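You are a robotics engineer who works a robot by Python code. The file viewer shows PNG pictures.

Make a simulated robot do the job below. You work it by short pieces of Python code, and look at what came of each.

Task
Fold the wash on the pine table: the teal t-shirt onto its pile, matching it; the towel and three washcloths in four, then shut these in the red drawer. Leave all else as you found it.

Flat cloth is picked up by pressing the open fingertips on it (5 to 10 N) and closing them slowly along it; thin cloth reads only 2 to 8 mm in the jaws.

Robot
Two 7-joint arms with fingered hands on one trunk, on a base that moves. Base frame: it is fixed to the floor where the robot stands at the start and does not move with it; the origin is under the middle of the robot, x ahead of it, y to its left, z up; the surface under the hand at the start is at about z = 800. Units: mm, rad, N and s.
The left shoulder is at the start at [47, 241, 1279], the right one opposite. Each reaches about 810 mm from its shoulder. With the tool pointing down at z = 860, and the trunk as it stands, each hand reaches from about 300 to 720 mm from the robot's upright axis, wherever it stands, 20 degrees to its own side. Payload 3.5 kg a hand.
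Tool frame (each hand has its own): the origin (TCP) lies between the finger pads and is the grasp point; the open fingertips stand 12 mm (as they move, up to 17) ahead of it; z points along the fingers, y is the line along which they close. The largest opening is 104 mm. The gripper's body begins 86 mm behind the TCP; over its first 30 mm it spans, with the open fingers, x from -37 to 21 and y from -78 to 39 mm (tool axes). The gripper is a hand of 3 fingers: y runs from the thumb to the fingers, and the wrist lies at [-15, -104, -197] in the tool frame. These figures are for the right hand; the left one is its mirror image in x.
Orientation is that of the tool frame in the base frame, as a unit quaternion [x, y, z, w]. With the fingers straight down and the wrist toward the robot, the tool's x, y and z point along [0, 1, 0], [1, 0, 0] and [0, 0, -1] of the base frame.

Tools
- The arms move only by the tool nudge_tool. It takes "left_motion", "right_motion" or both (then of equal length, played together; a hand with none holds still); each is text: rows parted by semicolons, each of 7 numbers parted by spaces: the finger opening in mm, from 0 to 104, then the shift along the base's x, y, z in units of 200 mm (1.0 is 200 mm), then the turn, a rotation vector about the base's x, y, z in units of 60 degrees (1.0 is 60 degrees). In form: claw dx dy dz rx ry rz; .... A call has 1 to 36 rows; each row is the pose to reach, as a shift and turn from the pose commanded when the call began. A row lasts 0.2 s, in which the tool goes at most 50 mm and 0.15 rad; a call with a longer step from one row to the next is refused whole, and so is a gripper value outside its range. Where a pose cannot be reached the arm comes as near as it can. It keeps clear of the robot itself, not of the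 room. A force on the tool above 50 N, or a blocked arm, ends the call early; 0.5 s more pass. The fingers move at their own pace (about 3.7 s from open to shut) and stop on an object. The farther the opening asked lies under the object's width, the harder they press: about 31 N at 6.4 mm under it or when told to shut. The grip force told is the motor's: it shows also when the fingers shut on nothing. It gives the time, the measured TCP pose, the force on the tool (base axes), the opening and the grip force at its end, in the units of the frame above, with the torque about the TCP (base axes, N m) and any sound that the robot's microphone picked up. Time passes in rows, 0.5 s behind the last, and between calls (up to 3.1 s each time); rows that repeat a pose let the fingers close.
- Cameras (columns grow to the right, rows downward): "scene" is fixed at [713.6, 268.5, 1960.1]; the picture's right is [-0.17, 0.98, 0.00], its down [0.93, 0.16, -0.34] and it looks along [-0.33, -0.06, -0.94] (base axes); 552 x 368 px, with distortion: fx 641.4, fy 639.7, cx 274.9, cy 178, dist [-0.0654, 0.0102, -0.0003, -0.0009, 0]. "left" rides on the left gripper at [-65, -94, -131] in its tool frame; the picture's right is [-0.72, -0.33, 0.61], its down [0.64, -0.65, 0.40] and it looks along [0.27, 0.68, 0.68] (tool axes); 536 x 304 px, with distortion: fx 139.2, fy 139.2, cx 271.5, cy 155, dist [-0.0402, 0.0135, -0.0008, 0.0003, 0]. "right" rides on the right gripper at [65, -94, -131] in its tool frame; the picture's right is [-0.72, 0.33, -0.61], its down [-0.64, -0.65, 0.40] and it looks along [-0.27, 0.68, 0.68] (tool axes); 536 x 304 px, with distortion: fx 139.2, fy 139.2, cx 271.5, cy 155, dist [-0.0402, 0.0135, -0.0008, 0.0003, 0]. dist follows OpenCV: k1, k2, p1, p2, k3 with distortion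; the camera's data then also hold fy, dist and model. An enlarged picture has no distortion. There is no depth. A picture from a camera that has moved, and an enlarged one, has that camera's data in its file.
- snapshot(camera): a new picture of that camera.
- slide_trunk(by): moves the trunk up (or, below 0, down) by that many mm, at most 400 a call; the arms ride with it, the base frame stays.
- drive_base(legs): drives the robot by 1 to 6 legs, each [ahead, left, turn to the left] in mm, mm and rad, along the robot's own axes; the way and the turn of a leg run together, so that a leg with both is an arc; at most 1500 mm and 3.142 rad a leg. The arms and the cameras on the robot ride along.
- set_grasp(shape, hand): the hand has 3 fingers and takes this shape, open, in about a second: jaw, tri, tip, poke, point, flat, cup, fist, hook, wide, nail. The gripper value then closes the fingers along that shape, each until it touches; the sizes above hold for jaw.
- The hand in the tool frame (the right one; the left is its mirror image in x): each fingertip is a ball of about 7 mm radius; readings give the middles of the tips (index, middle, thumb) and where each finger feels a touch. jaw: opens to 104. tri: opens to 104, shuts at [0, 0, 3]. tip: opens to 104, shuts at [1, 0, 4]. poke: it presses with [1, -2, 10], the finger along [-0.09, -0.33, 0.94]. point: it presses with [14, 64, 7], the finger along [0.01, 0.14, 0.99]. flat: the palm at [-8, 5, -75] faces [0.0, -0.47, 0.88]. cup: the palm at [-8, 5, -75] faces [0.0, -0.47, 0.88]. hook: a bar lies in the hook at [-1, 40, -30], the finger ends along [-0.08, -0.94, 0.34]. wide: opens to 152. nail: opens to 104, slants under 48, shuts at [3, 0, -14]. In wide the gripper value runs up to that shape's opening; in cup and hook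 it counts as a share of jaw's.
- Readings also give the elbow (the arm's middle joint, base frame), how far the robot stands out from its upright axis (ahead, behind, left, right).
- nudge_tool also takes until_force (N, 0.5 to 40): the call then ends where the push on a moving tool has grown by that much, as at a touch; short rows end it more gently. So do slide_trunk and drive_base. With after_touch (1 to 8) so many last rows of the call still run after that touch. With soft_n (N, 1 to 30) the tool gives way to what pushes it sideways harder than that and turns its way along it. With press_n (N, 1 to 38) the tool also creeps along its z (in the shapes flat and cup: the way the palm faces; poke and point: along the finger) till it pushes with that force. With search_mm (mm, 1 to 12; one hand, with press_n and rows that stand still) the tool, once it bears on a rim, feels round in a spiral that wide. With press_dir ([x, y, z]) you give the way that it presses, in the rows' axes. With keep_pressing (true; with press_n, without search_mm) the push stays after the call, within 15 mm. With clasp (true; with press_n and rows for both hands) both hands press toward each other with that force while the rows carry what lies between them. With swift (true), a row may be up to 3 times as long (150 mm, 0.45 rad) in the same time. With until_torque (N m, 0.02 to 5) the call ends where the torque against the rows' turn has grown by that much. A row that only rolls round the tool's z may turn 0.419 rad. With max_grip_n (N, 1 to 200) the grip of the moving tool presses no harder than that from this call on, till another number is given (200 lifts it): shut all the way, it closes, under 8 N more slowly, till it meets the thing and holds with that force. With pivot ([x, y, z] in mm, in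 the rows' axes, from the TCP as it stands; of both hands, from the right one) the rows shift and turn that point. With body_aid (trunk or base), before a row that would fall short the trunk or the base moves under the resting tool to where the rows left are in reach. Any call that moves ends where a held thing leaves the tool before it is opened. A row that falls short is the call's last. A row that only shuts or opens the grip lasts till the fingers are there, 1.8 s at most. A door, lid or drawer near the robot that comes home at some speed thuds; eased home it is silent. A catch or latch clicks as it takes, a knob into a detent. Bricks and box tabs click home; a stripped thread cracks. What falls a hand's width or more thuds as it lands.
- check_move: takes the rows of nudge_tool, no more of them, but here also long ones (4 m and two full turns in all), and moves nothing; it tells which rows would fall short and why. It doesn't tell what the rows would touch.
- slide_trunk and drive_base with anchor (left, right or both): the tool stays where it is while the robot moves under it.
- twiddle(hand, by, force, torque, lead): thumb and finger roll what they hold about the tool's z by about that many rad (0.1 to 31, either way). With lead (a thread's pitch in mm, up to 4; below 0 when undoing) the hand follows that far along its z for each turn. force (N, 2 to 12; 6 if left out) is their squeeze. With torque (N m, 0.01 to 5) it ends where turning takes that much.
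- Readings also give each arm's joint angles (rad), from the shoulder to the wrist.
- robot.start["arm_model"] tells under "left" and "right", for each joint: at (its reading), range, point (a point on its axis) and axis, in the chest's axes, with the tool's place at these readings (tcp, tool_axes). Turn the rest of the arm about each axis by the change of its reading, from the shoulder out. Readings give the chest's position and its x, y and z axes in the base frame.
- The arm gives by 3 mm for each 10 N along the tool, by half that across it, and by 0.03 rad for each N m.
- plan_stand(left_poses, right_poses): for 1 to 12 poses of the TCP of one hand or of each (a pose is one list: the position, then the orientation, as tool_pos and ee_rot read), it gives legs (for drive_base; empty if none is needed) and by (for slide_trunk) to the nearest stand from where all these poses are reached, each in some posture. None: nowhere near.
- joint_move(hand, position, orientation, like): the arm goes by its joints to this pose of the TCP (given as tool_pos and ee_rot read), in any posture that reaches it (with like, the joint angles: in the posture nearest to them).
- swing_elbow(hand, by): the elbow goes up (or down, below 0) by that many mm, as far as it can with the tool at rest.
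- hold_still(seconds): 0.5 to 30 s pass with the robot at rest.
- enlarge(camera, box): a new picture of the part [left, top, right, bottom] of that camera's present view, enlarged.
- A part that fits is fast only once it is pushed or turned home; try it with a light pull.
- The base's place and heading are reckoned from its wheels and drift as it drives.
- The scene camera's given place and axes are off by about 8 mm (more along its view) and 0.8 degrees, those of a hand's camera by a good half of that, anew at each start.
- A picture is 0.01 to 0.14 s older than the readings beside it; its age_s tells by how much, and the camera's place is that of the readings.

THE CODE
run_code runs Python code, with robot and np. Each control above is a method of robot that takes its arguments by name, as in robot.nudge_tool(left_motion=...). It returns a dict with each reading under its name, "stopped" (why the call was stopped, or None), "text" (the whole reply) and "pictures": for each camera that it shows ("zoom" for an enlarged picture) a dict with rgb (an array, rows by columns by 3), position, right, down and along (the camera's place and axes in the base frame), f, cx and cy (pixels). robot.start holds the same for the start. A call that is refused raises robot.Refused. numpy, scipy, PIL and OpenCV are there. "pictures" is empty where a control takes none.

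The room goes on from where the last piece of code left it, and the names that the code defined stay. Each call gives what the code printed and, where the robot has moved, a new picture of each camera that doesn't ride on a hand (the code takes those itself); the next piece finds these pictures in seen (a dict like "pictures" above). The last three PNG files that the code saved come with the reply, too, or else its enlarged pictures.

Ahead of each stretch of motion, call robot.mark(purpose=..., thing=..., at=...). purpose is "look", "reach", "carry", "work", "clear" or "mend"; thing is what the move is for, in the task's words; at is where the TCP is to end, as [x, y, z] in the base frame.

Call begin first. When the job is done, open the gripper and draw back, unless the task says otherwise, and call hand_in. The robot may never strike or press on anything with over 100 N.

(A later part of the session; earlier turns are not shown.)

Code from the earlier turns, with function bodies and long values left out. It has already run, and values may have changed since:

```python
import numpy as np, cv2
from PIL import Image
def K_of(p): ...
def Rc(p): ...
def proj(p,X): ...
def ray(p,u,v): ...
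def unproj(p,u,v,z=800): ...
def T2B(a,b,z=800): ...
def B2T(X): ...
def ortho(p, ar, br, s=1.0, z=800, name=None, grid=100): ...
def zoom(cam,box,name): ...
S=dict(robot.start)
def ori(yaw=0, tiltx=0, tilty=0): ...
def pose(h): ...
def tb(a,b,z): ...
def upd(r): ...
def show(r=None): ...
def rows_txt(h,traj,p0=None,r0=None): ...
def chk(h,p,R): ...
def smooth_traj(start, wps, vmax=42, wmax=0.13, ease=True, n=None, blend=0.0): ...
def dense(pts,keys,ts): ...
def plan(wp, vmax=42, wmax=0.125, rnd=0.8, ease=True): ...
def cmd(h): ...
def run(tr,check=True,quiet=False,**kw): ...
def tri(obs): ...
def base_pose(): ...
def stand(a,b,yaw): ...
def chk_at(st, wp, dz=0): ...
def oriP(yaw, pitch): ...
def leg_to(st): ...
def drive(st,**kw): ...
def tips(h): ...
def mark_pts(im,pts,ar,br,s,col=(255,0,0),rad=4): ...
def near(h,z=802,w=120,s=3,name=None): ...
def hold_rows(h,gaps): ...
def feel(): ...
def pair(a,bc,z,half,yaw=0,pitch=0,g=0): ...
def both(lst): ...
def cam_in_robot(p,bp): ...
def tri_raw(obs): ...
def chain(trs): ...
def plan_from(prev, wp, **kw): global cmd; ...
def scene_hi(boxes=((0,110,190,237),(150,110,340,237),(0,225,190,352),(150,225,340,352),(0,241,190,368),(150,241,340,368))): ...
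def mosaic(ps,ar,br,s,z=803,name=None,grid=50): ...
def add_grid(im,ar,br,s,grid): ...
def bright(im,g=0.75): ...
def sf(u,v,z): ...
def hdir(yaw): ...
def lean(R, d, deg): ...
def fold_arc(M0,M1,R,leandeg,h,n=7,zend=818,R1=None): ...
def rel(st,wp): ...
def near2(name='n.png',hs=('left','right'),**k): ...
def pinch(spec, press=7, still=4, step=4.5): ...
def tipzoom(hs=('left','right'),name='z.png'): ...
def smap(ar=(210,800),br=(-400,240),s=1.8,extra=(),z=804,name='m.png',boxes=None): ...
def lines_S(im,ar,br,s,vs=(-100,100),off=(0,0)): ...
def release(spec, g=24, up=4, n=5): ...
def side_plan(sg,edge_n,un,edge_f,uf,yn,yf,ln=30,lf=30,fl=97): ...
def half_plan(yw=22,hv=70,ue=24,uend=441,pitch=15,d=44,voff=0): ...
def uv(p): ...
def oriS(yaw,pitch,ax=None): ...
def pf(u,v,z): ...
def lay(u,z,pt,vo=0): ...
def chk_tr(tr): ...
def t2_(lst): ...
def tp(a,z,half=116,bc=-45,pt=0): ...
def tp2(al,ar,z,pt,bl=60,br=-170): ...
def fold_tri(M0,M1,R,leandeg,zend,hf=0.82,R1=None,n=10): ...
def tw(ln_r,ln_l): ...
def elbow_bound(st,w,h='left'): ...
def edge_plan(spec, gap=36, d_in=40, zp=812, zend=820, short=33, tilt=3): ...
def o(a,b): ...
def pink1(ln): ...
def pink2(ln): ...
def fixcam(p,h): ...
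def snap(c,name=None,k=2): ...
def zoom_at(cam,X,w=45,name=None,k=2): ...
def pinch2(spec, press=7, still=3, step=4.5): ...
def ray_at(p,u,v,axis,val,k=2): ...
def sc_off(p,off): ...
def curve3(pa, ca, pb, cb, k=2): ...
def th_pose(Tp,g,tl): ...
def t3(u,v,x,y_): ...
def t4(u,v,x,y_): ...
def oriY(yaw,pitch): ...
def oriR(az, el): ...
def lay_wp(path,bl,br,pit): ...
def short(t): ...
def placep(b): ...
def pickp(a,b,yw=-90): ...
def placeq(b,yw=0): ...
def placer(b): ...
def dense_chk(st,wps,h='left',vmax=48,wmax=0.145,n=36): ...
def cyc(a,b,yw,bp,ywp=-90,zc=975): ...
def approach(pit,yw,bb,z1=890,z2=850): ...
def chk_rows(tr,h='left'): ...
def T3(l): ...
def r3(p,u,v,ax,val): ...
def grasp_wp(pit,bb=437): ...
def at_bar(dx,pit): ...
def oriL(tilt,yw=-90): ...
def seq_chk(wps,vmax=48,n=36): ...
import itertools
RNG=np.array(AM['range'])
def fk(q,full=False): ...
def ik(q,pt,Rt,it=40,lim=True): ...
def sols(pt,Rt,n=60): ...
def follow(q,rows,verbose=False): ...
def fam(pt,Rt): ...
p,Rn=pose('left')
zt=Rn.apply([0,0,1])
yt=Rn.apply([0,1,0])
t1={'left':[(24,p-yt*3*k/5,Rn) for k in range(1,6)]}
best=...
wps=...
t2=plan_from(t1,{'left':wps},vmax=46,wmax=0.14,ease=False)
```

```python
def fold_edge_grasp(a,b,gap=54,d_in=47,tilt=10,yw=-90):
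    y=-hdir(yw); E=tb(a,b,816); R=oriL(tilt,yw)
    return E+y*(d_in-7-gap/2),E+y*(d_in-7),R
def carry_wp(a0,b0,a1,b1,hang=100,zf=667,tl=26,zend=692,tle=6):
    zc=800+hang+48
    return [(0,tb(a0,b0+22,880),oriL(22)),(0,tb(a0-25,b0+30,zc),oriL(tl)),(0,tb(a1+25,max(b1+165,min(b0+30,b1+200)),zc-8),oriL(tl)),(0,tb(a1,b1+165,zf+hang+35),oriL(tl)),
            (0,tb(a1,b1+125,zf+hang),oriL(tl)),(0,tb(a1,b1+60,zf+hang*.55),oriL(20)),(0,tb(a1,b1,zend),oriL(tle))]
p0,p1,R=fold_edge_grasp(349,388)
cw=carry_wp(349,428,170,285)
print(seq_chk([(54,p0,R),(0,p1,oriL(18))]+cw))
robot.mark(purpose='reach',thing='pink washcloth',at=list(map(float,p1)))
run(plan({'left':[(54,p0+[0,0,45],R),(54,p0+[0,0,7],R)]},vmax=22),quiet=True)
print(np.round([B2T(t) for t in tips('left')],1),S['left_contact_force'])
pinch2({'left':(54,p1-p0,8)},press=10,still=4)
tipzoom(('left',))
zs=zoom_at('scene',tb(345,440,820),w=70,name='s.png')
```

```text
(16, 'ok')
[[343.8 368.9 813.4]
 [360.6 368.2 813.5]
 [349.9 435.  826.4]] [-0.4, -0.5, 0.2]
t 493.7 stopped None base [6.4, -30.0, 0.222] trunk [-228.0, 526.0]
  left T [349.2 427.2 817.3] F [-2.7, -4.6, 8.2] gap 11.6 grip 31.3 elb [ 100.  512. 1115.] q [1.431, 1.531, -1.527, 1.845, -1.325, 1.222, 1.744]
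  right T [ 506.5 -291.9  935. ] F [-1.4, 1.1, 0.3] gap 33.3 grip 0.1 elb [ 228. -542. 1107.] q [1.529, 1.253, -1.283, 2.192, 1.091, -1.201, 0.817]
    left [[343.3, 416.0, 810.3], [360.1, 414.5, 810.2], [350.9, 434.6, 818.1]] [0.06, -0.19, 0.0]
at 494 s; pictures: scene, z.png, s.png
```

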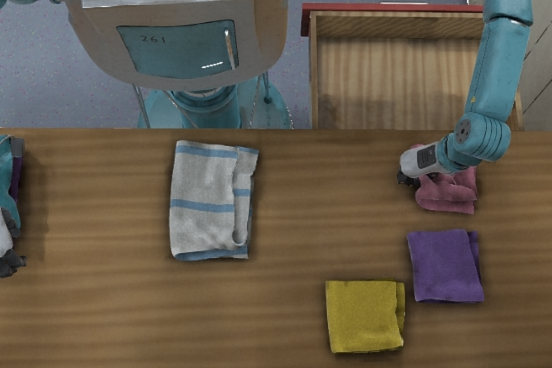

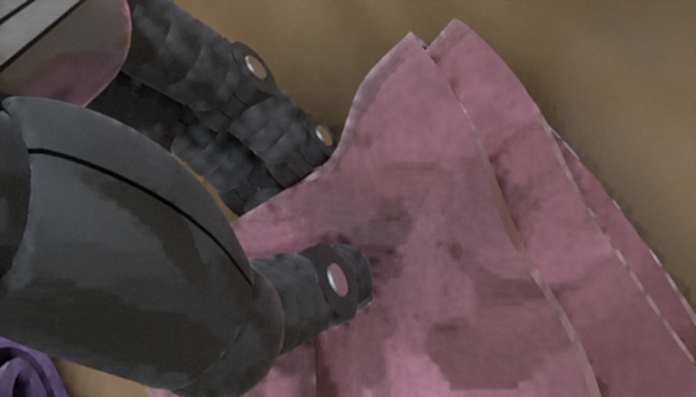

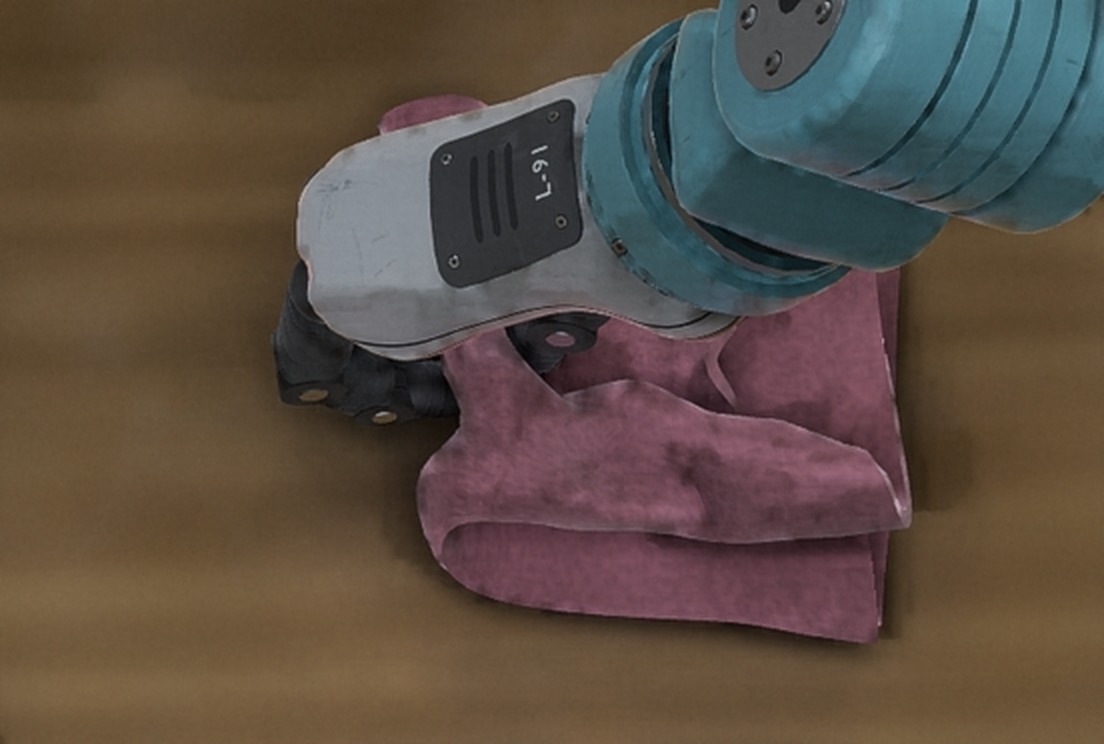

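```python
cw=carry_wp(349,428,170,285)
robot.mark(purpose='carry',thing='pink washcloth',at=list(map(float,cw[-1][1])))
tr=plan({'left':cw[:3]+[(0,tb(172,452,850),oriL(26))]},vmax=28)
run(tr)
zl=snap('left','l.png')
zs=zoom_at('scene',tb(170,455,790),w=70,name='s.png')
```

```text
t 497.0 stopped None base [6.4, -30.0, 0.222] trunk [-228.0, 526.0]
  left T [172.  454.6 846. ] F [-1.5, -0.6, -0.5] gap 7.9 grip 30.8 elb [ -79.  471. 1152.] q [1.576, 2.161, -1.714, 2.332, -1.503, 1.262, 1.649]
  right T [ 506.8 -291.3  935.1] F [-1.1, 0.9, 0.1] gap 33.3 grip 0.1 elb [ 228. -542. 1108.] q [1.525, 1.251, -1.286, 2.19, 1.086, -1.196, 0.817]
at 499 s; pictures: scene, l.png, s.png
```

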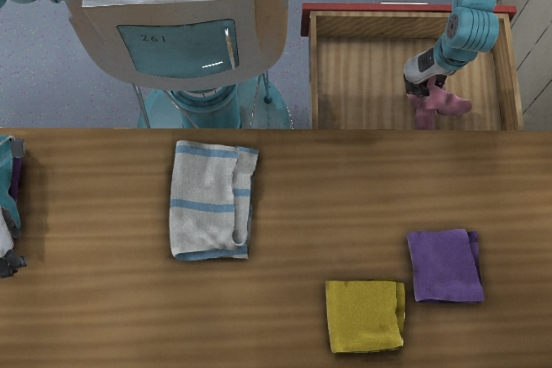

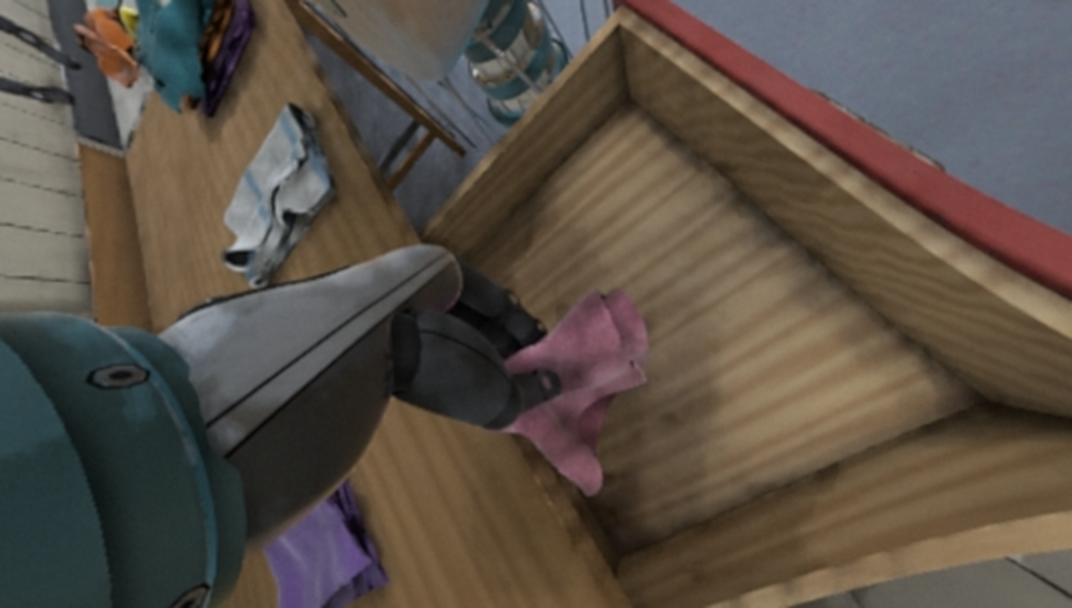

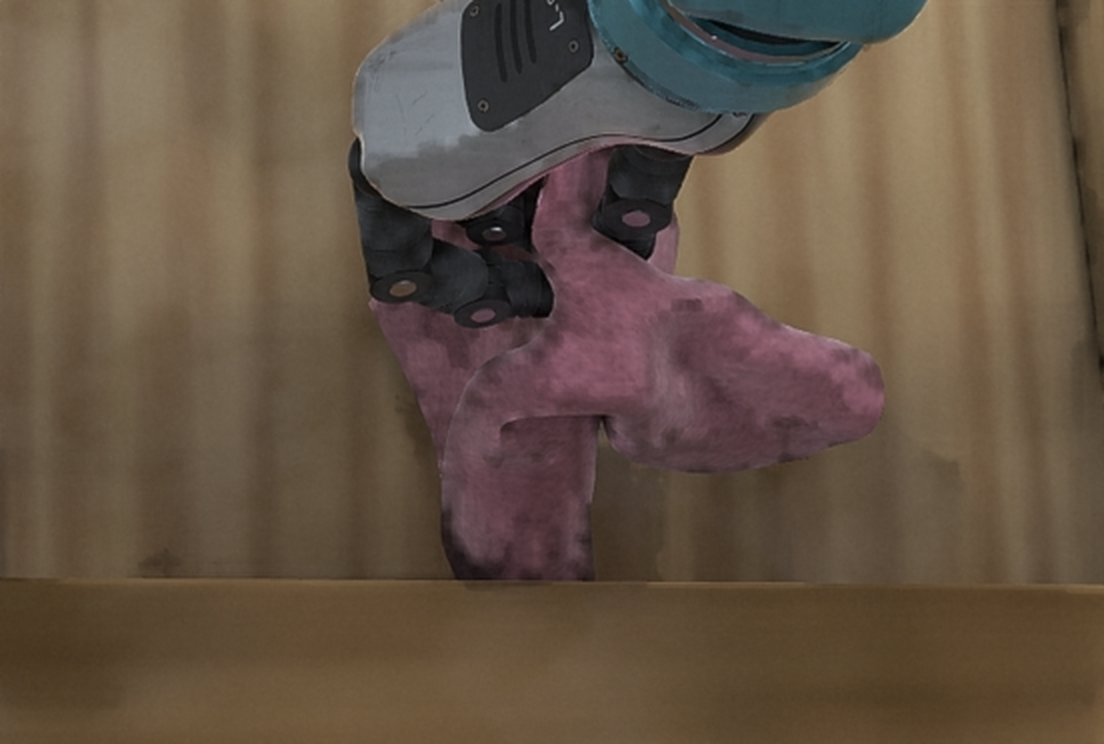

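```python
print(B2T(zl['position']))
for nm,(u,v),z in [('floor FR',(628,100),667),('top FR',(622,22),757),('top right far',(428,240),757),('floor FL',(975,400),667),('floor left far',(620,556),667),('top left',(710,604),757),('top left2',(1070,515),757)]:
    print(nm,ray_at(zl,u,v,2,z))
cw2=[(0,tb(168,442,792),oriL(32)),(0,tb(168,395,758),oriL(30)),(0,tb(168,340,722),oriL(18)),(0,tb(168,292,693),oriL(5))]
print(seq_chk(cw2,vmax=22))
```

```text
[ 104.13321249  480.7602458  1003.73267455]
floor FR [-51.4 227.4 667. ]
top FR [-59.1 227.4 757. ]
top right far [243.  223.4 757. ]
floor FL [-35.1 654.6 667. ]
floor left far [302.4 643.9 667. ]
top left [207.4 650.6 757. ]
top left2 [ 19.7 660.2 757. ]
(11, 'ok')
at 499 s; pictures: scene
```

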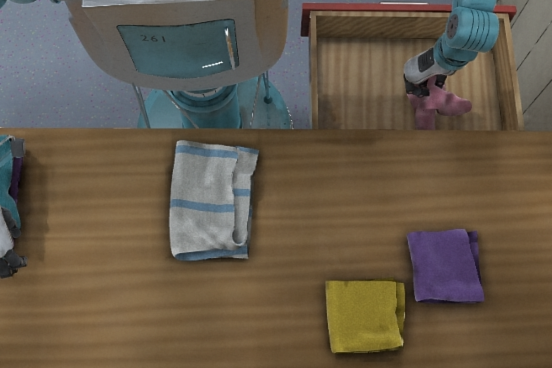

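```python
cw2[-1]=(0,tb(168,289,693),oriL(5))
run(plan({'left':cw2},vmax=22))
zl=zoom_at('left',tb(168,335,685),w=90,name='l.png')
zs=zoom_at('scene',tb(130,340,690),w=70,name='s.png')
```

```text
t 501.6 stopped None base [6.4, -30.0, 0.222] trunk [-228.0, 526.0]
  left T [168.  288.9 694.2] F [-1.2, 1.6, 5.4] gap 5.6 grip 31.1 elb [  62.  513. 1111.] q [1.279, 1.613, -2.175, 2.246, -1.634, 0.443, 1.857]
  right T [ 506.7 -291.2  934.9] F [-1.3, 0.9, 0.5] gap 33.3 grip 0.0 elb [ 228. -542. 1109.] q [1.52, 1.251, -1.288, 2.189, 1.08, -1.192, 0.819]
at 502 s; pictures: scene, l.png, s.png
```

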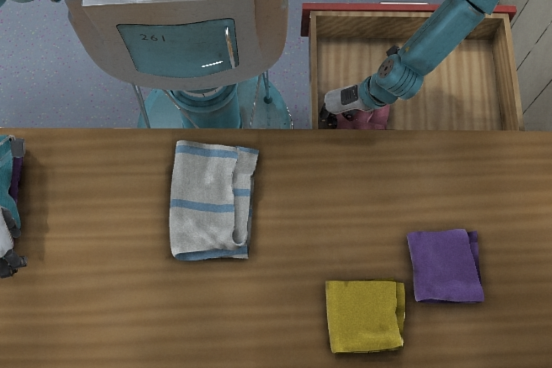

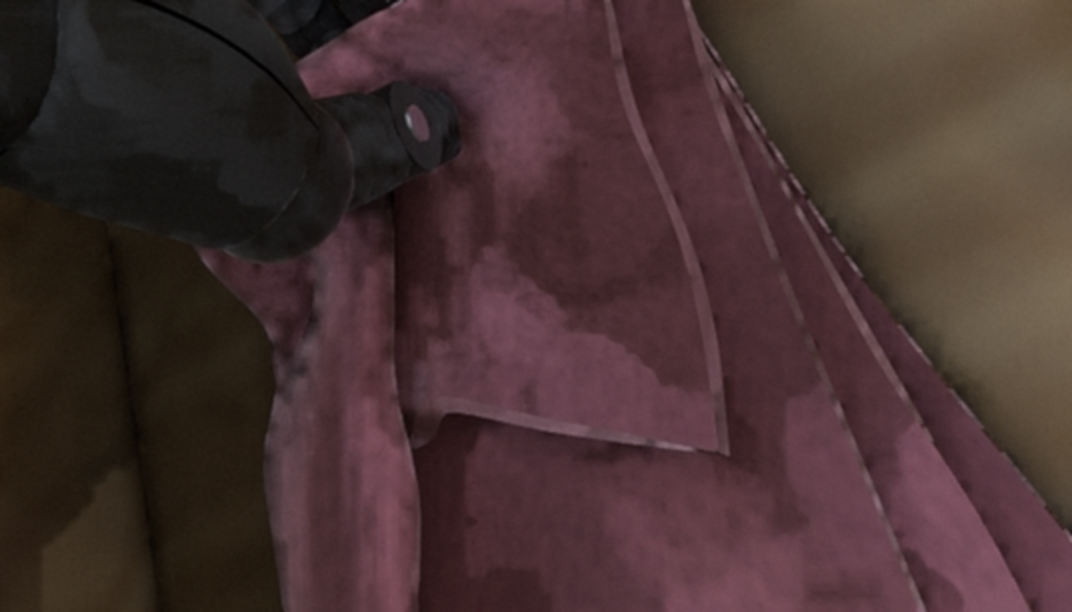

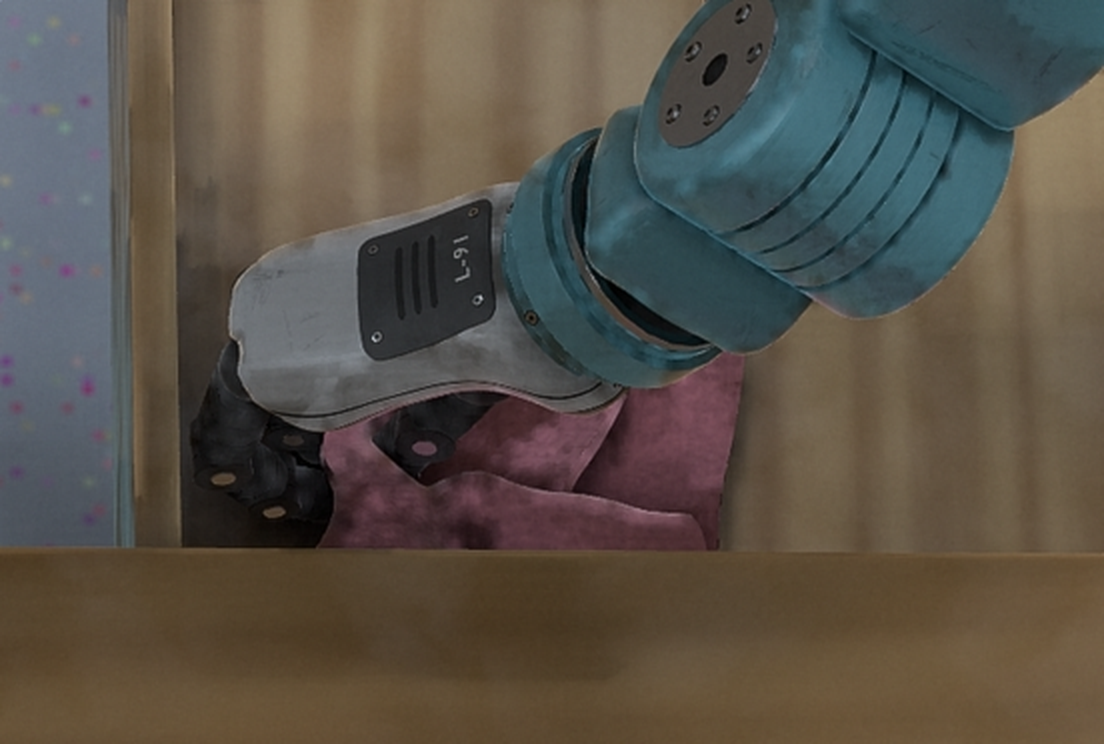

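```python
p,R=pose('left')
robot.mark(purpose='clear',thing='pink washcloth',at=list(map(float,tb(170,345,850))))
t1=release({'left':tb(0,13,0)},g=32,up=8,n=6)
t2=plan_from(t1,{'left':[(36,p+tb(0,16,50),oriL(0)),(40,tb(170,380,800),oriL(0)),(44,tb(215,420,875),oriL(4))]},vmax=30)
run(chain([t1,t2]))
zl=zoom_at('left',tb(168,320,685),w=75,name='l.png')
pl=snap('left'); Image.fromarray(bright(ortho(pl,(60,300),(200,440),3,z=688,grid=25))).save('n.png')
```

```text
t 505.0 stopped None base [6.4, -30.0, 0.222] trunk [-228.0, 526.0]
  left T [214.5 419.9 874.1] F [-0.6, -0.7, -0.5] gap 43.9 grip 0.1 elb [ -36.  491. 1163.] q [1.436, 2.016, -1.55, 2.093, -0.988, 1.292, 1.429]
  right T [ 506.9 -291.4  935. ] F [-0.7, 0.9, 0.6] gap 33.3 grip 0.1 elb [ 228. -542. 1109.] q [1.524, 1.251, -1.286, 2.19, 1.086, -1.196, 0.817]
at 505 s; pictures: scene, l.png, n.png
```

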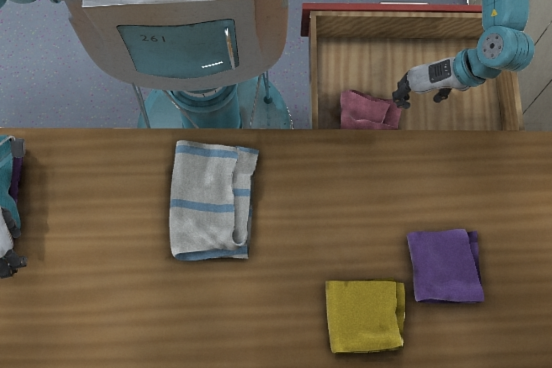

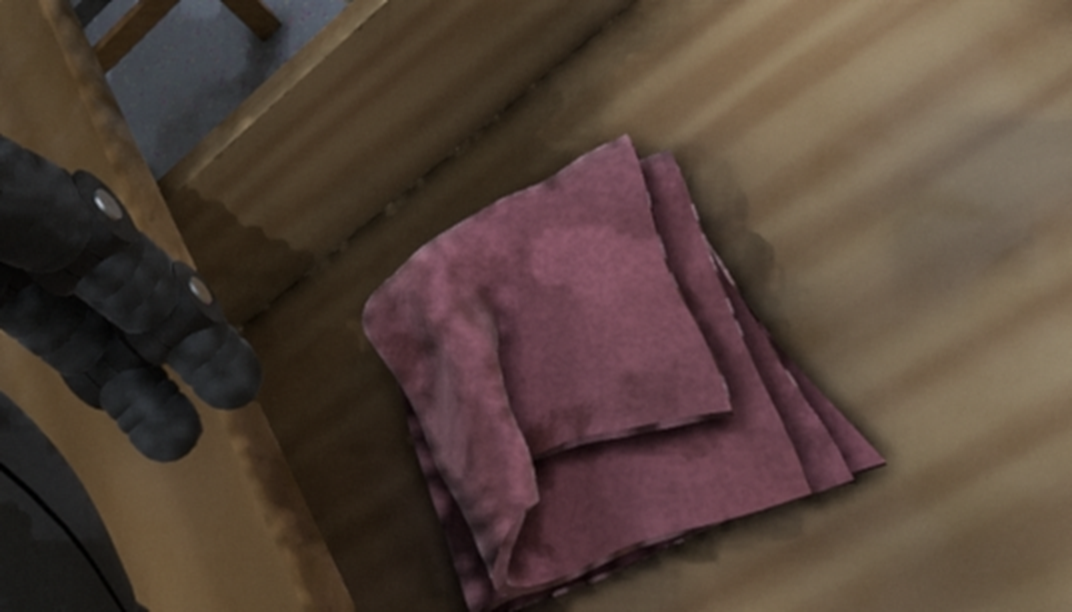

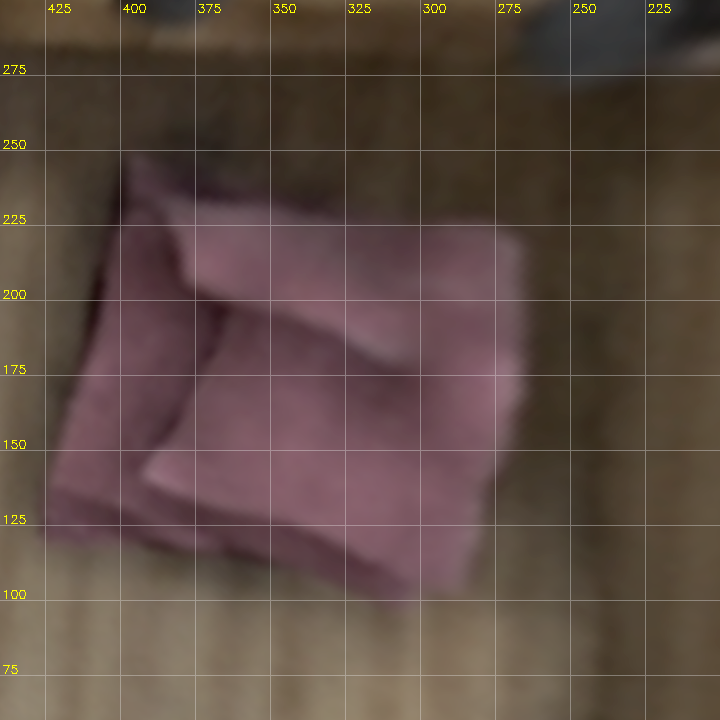

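```python
p0,p1,R=fold_edge_grasp(390,-58)
pickw=[(50,tb(330,250,915),oriL(6)),(54,p0+[0,0,60],R),(54,p0,R),(0,p1,oriL(18))]
def towel_carry(yw):
    return [(0,tb(390,10,890),oriL(22)),(0,tb(385,80,975),oriL(24)),(0,tb(330,380,985),oriL(24,-70)),(0,tb(170,538,960),oriL(26,-25)),(0,tb(50,538,850),oriL(28,0)),(0,tb(50,538,805),oriL(30,0)),(0,tb(130,538,750),oriL(18,0)),(0,tb(212,538,697),oriL(-10,0))]
print(seq_chk(pickw)); print(seq_chk(pickw+towel_carry(0)))
for nm,pt,Rt in [('hang',tb(50,538,805),oriL(30,0)),('end',tb(212,538,697),oriL(-10,0))]:
    print(nm)
    for k,v in fam(pt,Rt).items():
        v=np.array(v); m=np.min(np.minimum(v-RNG[:,0],RNG[:,1]-v),axis=1); b=v[np.argmax(m)]
        print('   ',k,len(v),np.round(b,2),'margin',round(m.max(),2),'elbow',np.round(B2T(fk(b,True)[2][3])))
```

```text
(13, 'ok')
(36, 'ok')
hang
    ('q6-', 'q5+') 17 [ 0.68  2.26 -1.74  2.02  2.3  -0.32 -0.91] margin 0.3 elbow [ -21.  457. 1279.]
    ('q6-', 'q5-') 8 [ 2.59  0.84  1.81  2.02 -1.74 -0.69 -2.77] margin 0.23 elbow [ 190.  460. 1257.]
    ('q6+', 'q5-') 12 [ 0.61  2.26 -1.71  2.02 -0.71  0.29  2.12] margin 0.31 elbow [  -9.  458. 1283.]
    ('q6+', 'q5+') 16 [2.   0.71 1.92 2.02 1.68 1.16 0.35] margin 0.49 elbow [ 271.  438. 1169.]
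end
    ('q6-', 'q5+') 10 [-0.35  0.28  1.07  1.69  1.32 -1.2  -1.1 ] margin 0.68 elbow [-66. 311. 880.]
    ('q6-', 'q5-') 5 [ 1.28  0.57  2.36  1.69 -0.64 -1.87 -2.61] margin 0.14 elbow [272. 399. 998.]
    ('q6+', 'q5+') 15 [ 0.02  1.74 -1.38  1.69  1.52  0.8   0.06] margin 0.82 elbow [  70.  513. 1150.]
    ('q6+', 'q5-') 10 [-0.45  0.33  1.    1.69 -1.74  1.09  2.06] margin 0.7 elbow [-85. 325. 898.]
at 505 s; pictures: scene
```

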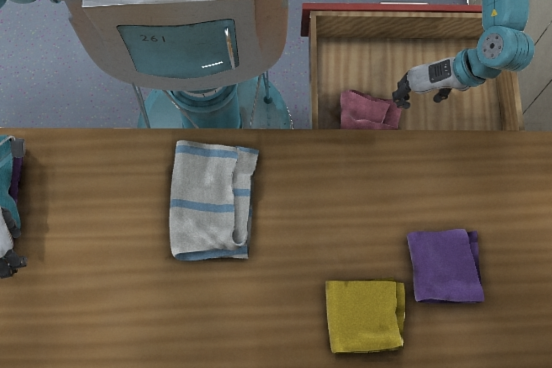

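```python
robot.mark(purpose='reach',thing='towel',at=list(map(float,p1)))
run(plan({'left':pickw[:2]},vmax=44))
near2('n.png',hs=('left',),z=815,w=150,s=2.38)
snap('left','l.png')
```

```text
t 508.2 stopped None base [6.4, -30.0, 0.222] trunk [-228.0, 526.0]
  left T [390.4 -45.4 876.1] F [-0.7, -0.5, 0.1] gap 52.8 grip 0.0 elb [ 344.  286. 1013.] q [1.33, 0.298, -1.236, 1.909, -1.854, 1.41, 3.012]
  right T [ 506.9 -291.   935.1] F [-0.8, 1.4, 0.0] gap 33.3 grip 0.1 elb [ 228. -542. 1109.] q [1.525, 1.251, -1.286, 2.19, 1.086, -1.197, 0.817]
at 508 s; pictures: scene, n.png, l.png
```

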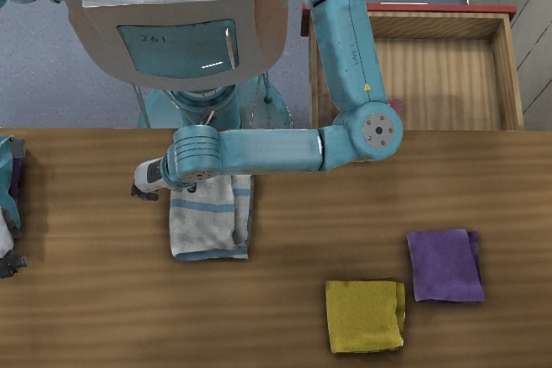

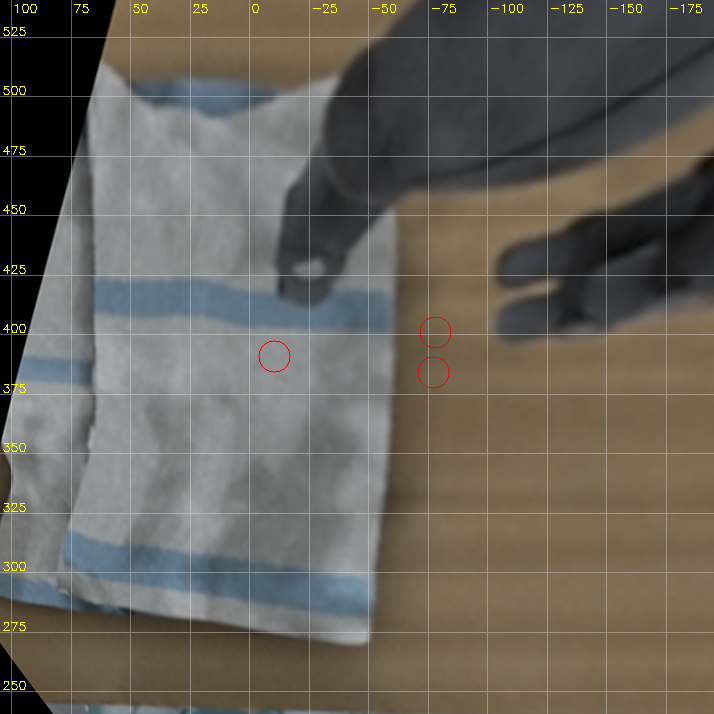

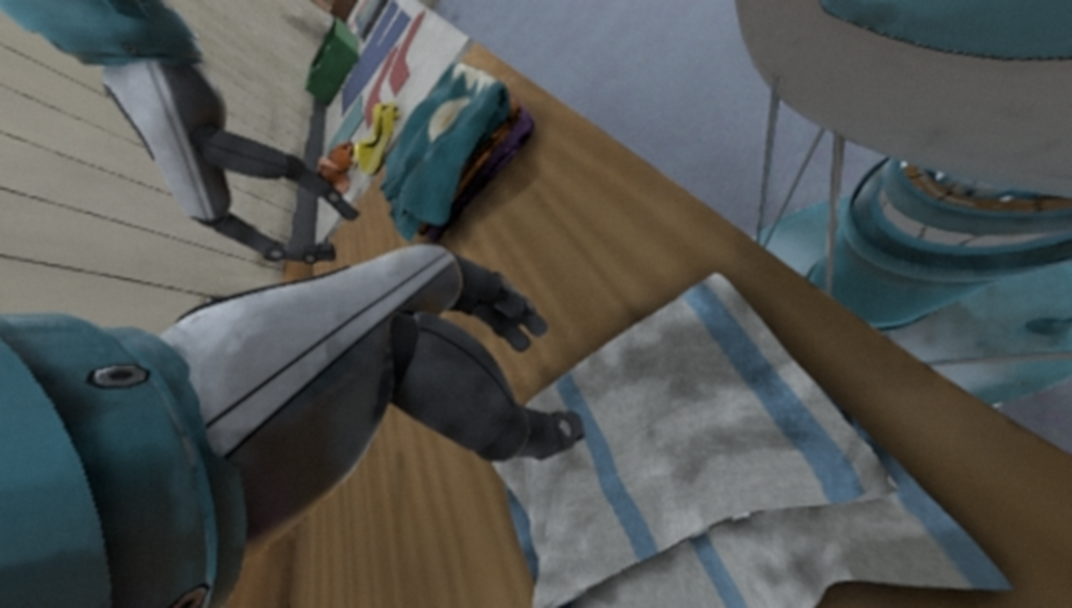

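```python
p0,p1,R=fold_edge_grasp(392,-59,gap=60,d_in=55,tilt=9,yw=-90)
print(seq_chk([(60,p0,R),(0,p1,oriL(16))]+towel_carry(0)))
run(plan({'left':[(60,p0+[0,0,30],R),(60,p0+[0,0,5],R)]},vmax=22),quiet=True)
pinch2({'left':(60,p1-p0,7)},press=10,still=4)
tipzoom(('left',))
snap('left','l.png')
```

```text
(28, 'ok')
t 513.7 stopped None base [6.5, -30.0, 0.222] trunk [-228.0, 526.0]
  left T [393.  -11.5 815.7] F [1.1, -4.0, 8.2] gap 15.2 grip 30.9 elb [329. 301. 992.] q [1.253, 0.354, -1.319, 1.885, -1.948, 1.398, 2.948]
  right T [ 506.7 -291.5  935.1] F [-1.7, 1.4, -0.3] gap 33.3 grip 0.0 elb [ 228. -542. 1109.] q [1.524, 1.251, -1.286, 2.19, 1.086, -1.196, 0.817]
    left [[384.7, -24.1, 807.6], [403.6, -26.8, 809.0], [395.7, -2.9, 817.5]] [0.15, -0.19, 0.05]
at 514 s; pictures: scene, z.png, l.png
```

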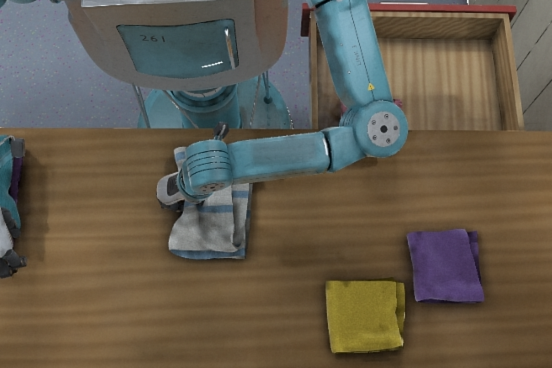

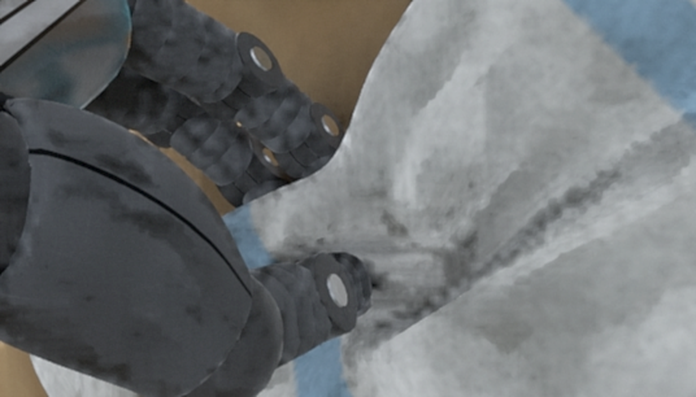

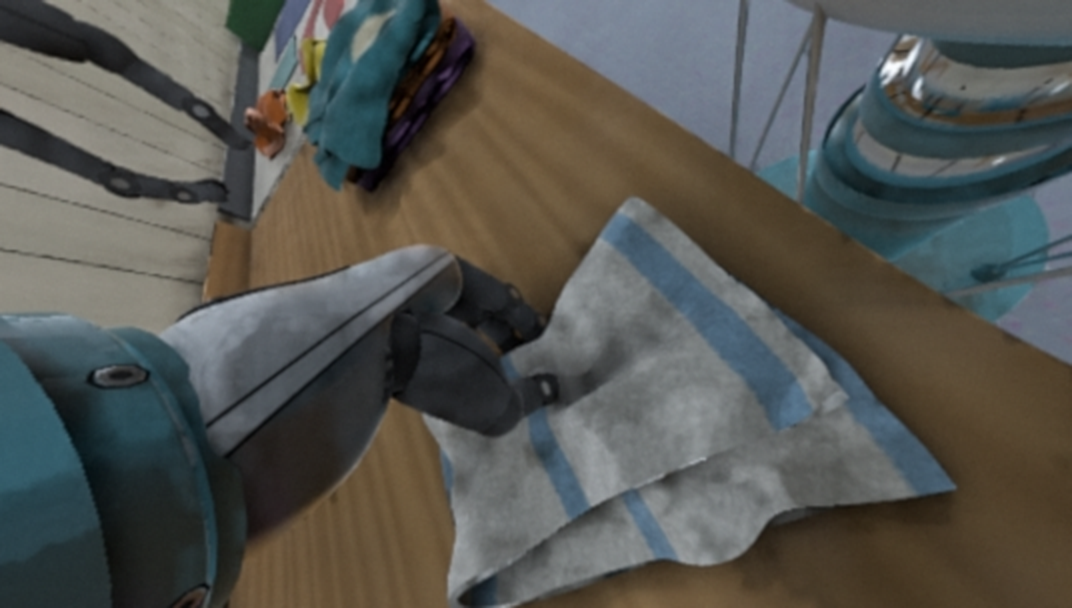

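```python
robot.mark(purpose='carry',thing='towel',at=list(map(float,tb(212,538,697))))
run(plan({'left':[(0,tb(392,20,885),oriL(20)),(0,tb(388,90,985),oriL(24,-88)),(0,tb(345,330,1000),oriL(24,-72))]},vmax=28))
snap('left','l.png')
zs=zoom_at('scene',tb(345,330,920),w=100,name='s.png')
```

```text
left hand would fall short: row 8, 9, 10 (row 8: joint 6, 7 at its end (1 is at the shoulder); short by 25.0 mm and 0.017 rad; another posture of the arm reaches the last pose; with body_aid the robot looks for a place from which the rows are in reach)
left fingertips at the last pose, as now bent (base frame): [[280.0, 374.0, 987.0], [298.0, 380.0, 987.0], [280.0, 396.0, 1000.0]]
Traceback (most recent call last):
  File "code193", line 2, in <module>
    run(plan({'left':[(0,tb(392,20,885),oriL(20)),(0,tb(388,90,985),oriL(24,-88)),(0,tb(345,330,1000),oriL(24,-72))]},vmax=28))
    ~~~^^^^^^^^^^^^^^^^^^^^^^^^^^^^^^^^^^^^^^^^^^^^^^^^^^^^^^^^^^^^^^^^^^^^^^^^^^^^^^^^^^^^^^^^^^^^^^^^^^^^^^^^^^^^^^^^^^^^^^^^
  File "code5", line 42, in run
    if 'fall short' in c: print(c); raise RuntimeError('reach')
                                    ^^^^^^^^^^^^^^^^^^^^^^^^^^^
RuntimeError: reach
at 514 s; pictures: scene
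```

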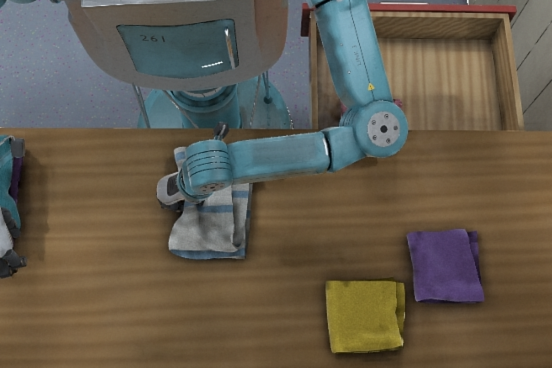

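```python
for tl,bb,yw,aa in itertools.product((15,20),(90,140),(-90,-96),(388,420)):
    w1=[(0,tb(392,bb*.3,885),oriL(tl,yw)),(0,tb(aa,bb,975),oriL(tl,yw)),(0,tb(350,340,990),oriL(22,-75))]
    tr=plan({'left':w1},vmax=28)['left']
    t2=plan_from({'left':tr},{'left':towel_carry(0)[3:]},vmax=48,wmax=0.145,ease=False)['left']
    print(tl,bb,yw,aa,len(tr),len(t2),chk_rows((tr+t2)[:36])[:70])
```

```text
15 90 -90 388 17 16 ok
15 90 -90 420 18 16 ok
15 90 -96 388 17 16 ok
15 90 -96 420 18 16 ok
15 140 -90 388 17 16 ok
15 140 -90 420 17 16 ok
15 140 -96 388 17 16 ok
15 140 -96 420 17 16 ok
20 90 -90 388 17 16 ok
20 90 -90 420 18 16 ok
20 90 -96 388 17 16 ok
20 90 -96 420 18 16 ok
20 140 -90 388 17 16 ok
20 140 -90 420 17 16 ok
20 140 -96 388 17 16 ok
20 140 -96 420 17 16 ok
at 514 s; pictures: scene
```

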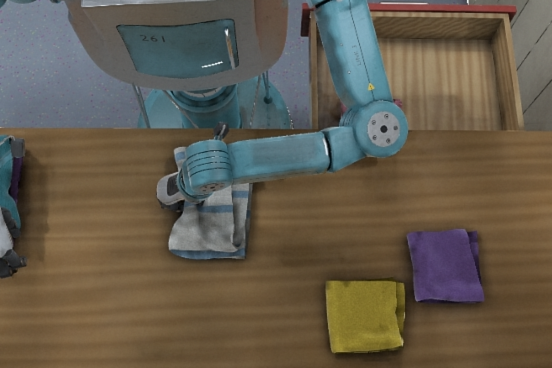

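```python
w1=[(0,tb(392,28,885),oriL(18,-91)),(0,tb(388,100,978),oriL(18,-92)),(0,tb(350,340,990),oriL(22,-75))]
run(plan({'left':w1},vmax=28))
snap('left','l.png')
zs=zoom_at('scene',tb(345,330,920),w=100,name='s.png')
```

```text
t 517.5 stopped None base [6.4, -30.0, 0.222] trunk [-228.0, 526.0]
  left T [349.1 342.7 986.3] F [-1.8, -1.0, -0.7] gap 10.2 grip 31.2 elb [ 134.  507. 1117.] q [1.325, 1.4, -0.801, 2.119, -1.299, 1.688, 2.538]
  right T [ 506.7 -291.2  935. ] F [-1.2, 0.8, -0.1] gap 33.3 grip 0.1 elb [ 228. -542. 1109.] q [1.524, 1.251, -1.286, 2.19, 1.086, -1.196, 0.817]
at 519 s; pictures: scene, l.png, s.png
```

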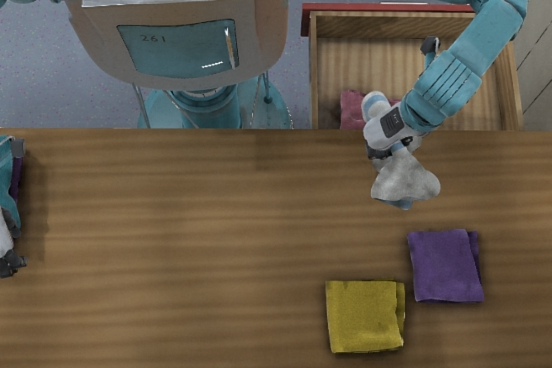

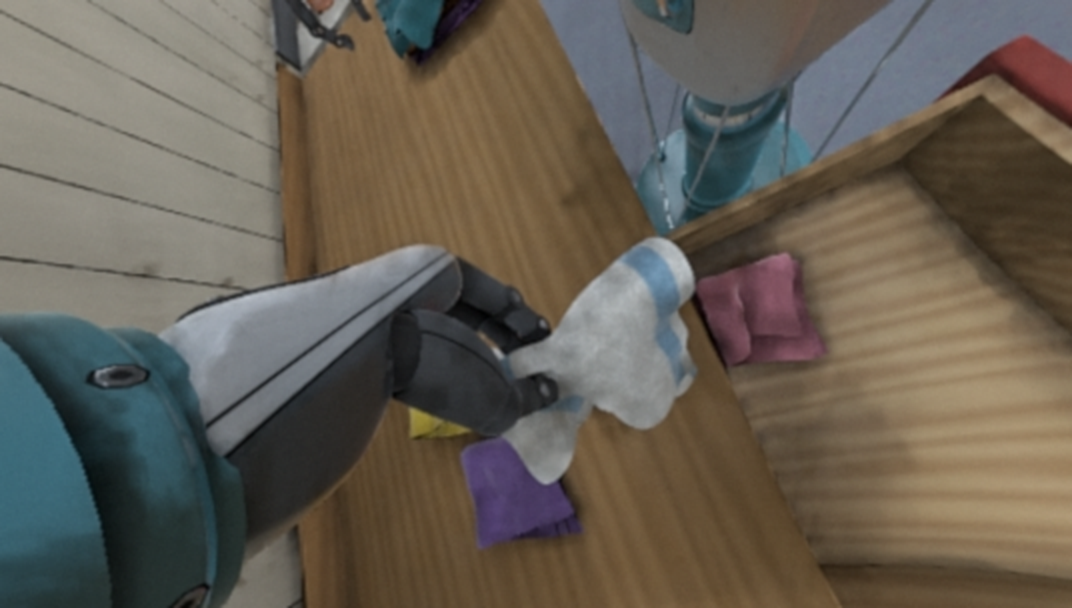

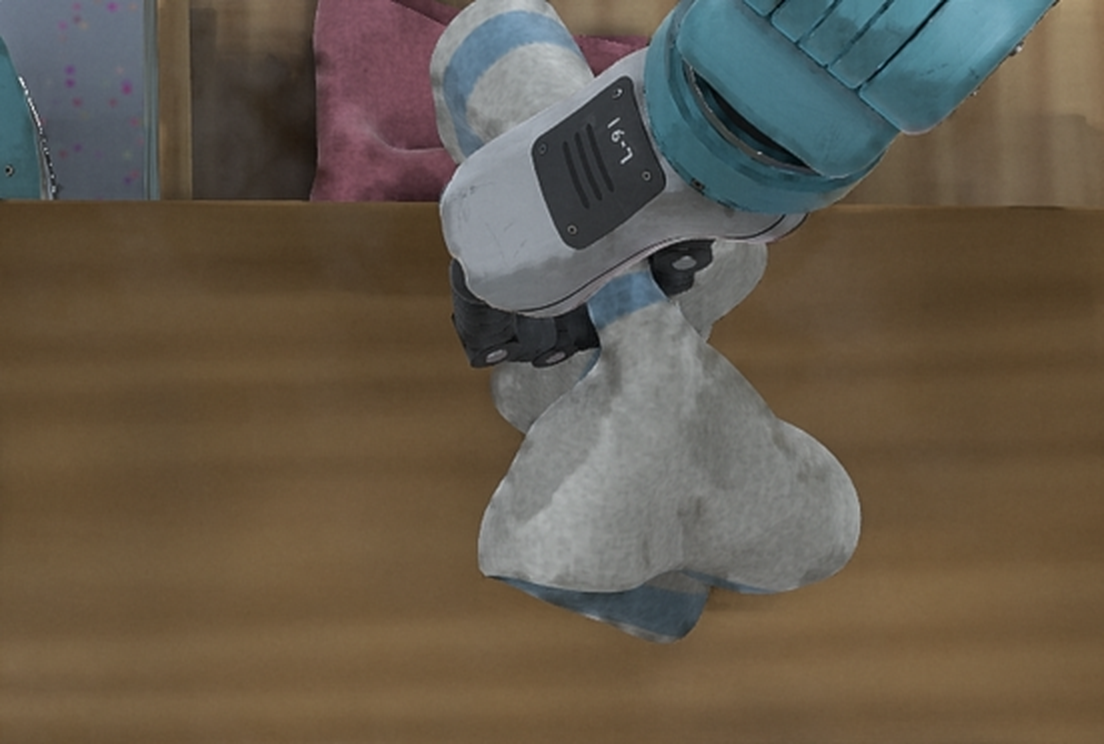

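```python
w2_=[(0,tb(190,520,975),oriL(26,-30)),(0,tb(60,536,880),oriL(30,0)),(0,tb(40,536,815),oriL(32,0)),(0,tb(95,536,772),oriL(28,0)),(0,tb(160,536,730),oriL(12,0)),(0,tb(210,536,700),oriL(-10,0))]
tr=plan({'left':w2_},vmax=26)
print(len(tr['left']),chk_rows(tr['left'][:36]))
run(tr)
snap('left','l.png')
zs=zoom_at('scene',tb(130,530,690),w=80,name='s.png')
```

```text
28 ok
t 525.6 stopped None base [6.4, -30.0, 0.222] trunk [-228.0, 526.0]
  left T [209.7 535.9 700. ] F [-1.0, 0.1, 1.6] gap 5.6 grip 31.7 elb [-123.  412. 1019.] q [2.194, 2.435, -2.443, 1.717, -1.183, 0.482, 1.991]
  right T [ 506.8 -291.3  935.1] F [-1.2, 1.2, 0.3] gap 33.3 grip 0.1 elb [ 228. -542. 1109.] q [1.524, 1.251, -1.286, 2.189, 1.084, -1.194, 0.817]
at 526 s; pictures: scene, l.png, s.png
```

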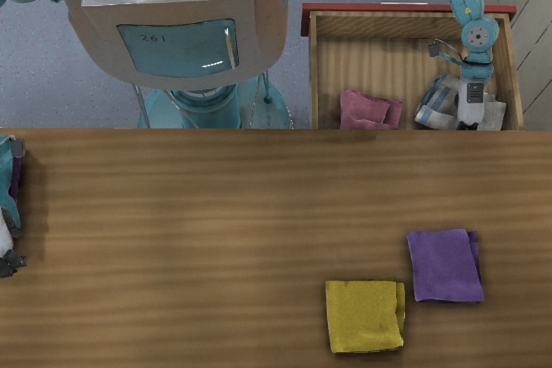

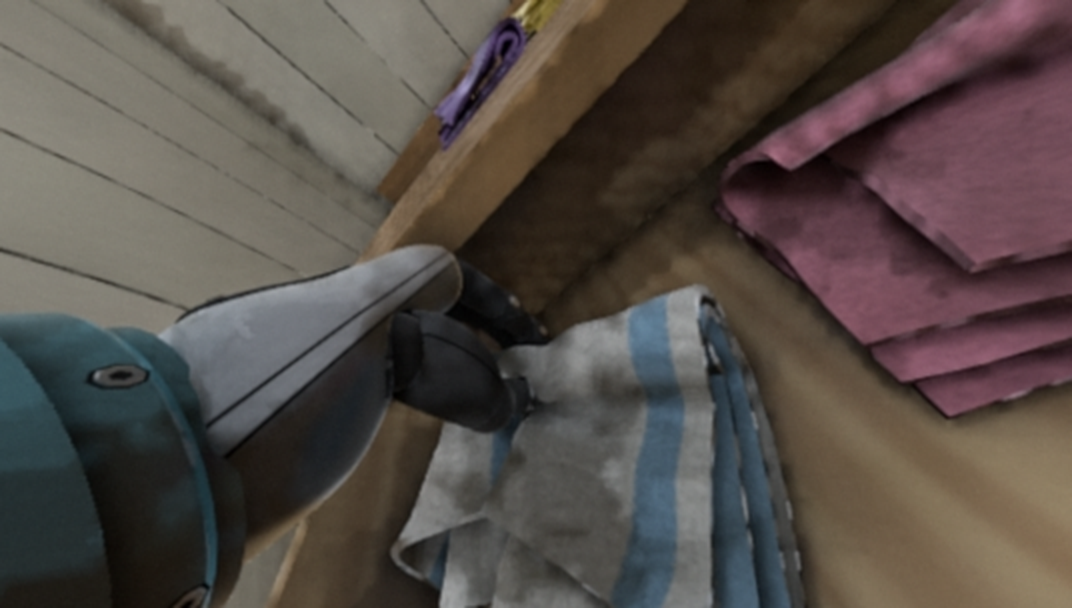

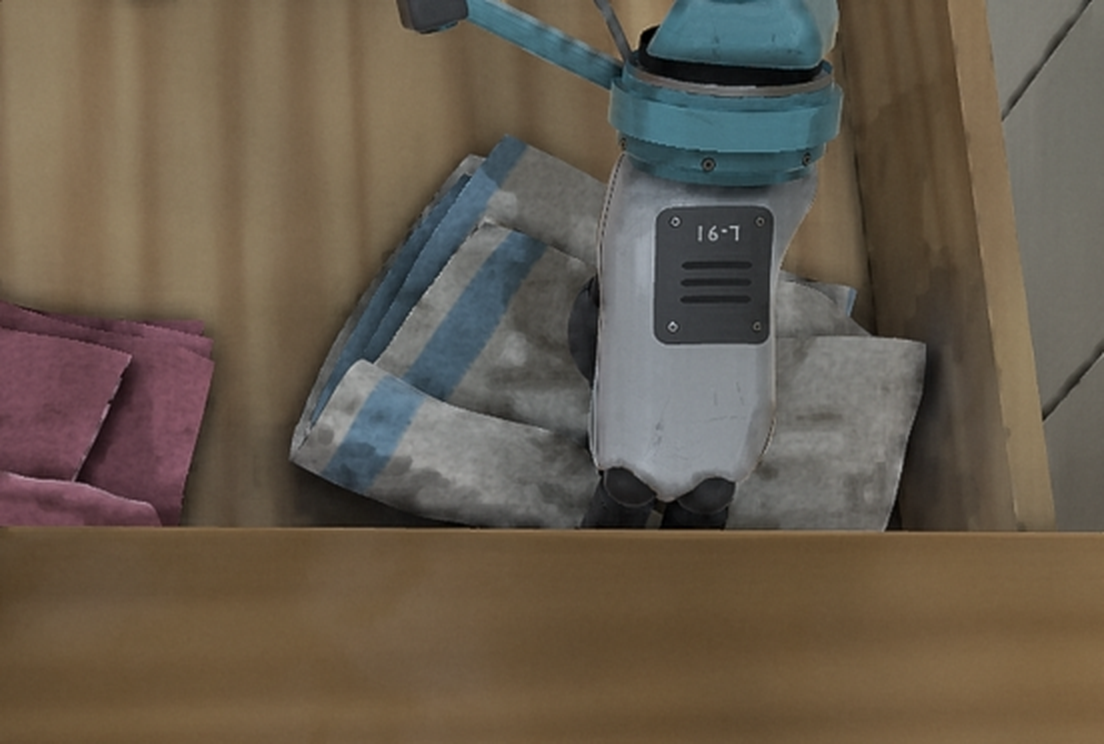

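```python
p,R=pose('left')
robot.mark(purpose='clear',thing='towel',at=list(map(float,tb(150,540,860))))
t1=release({'left':tb(-8,0,0)},g=32,up=8,n=6)
for tgt in [(40,tb(150,545,860),oriL(0,-30)),(40,tb(150,545,860),oriL(0,-10)),(40,tb(170,560,850),oriL(0,0))]:
    t2=plan_from(t1,{'left':[(36,p+tb(-18,0,50),oriL(-10,0)),tgt]},vmax=30)
    c=chk_rows(t1['left']+t2['left']); print(c)
    if c=='ok': break
run(chain([t1,t2]))
pl=snap('left','l.png'); Image.fromarray(bright(ortho(pl,(0,300),(380,680),3,z=688,grid=25))).save('n.png')
zs=zoom_at('scene',tb(130,530,690),w=80,name='s.png')
```

```text
ok
t 528.7 stopped None base [6.4, -30.0, 0.222] trunk [-228.0, 526.0]
  left T [150.7 544.1 860. ] F [0.3, 0.0, -0.3] gap 38.6 grip 0.0 elb [-133.  432. 1134.] q [1.709, 2.37, -1.81, 1.796, -0.923, 1.1, 1.742]
  right T [ 507.  -291.3  934.8] F [-0.8, 1.0, -0.1] gap 33.3 grip 0.0 elb [ 228. -542. 1108.] q [1.511, 1.251, -1.276, 2.189, 1.082, -1.197, 0.815]
at 529 s; pictures: scene, l.png, n.png, s.png
```

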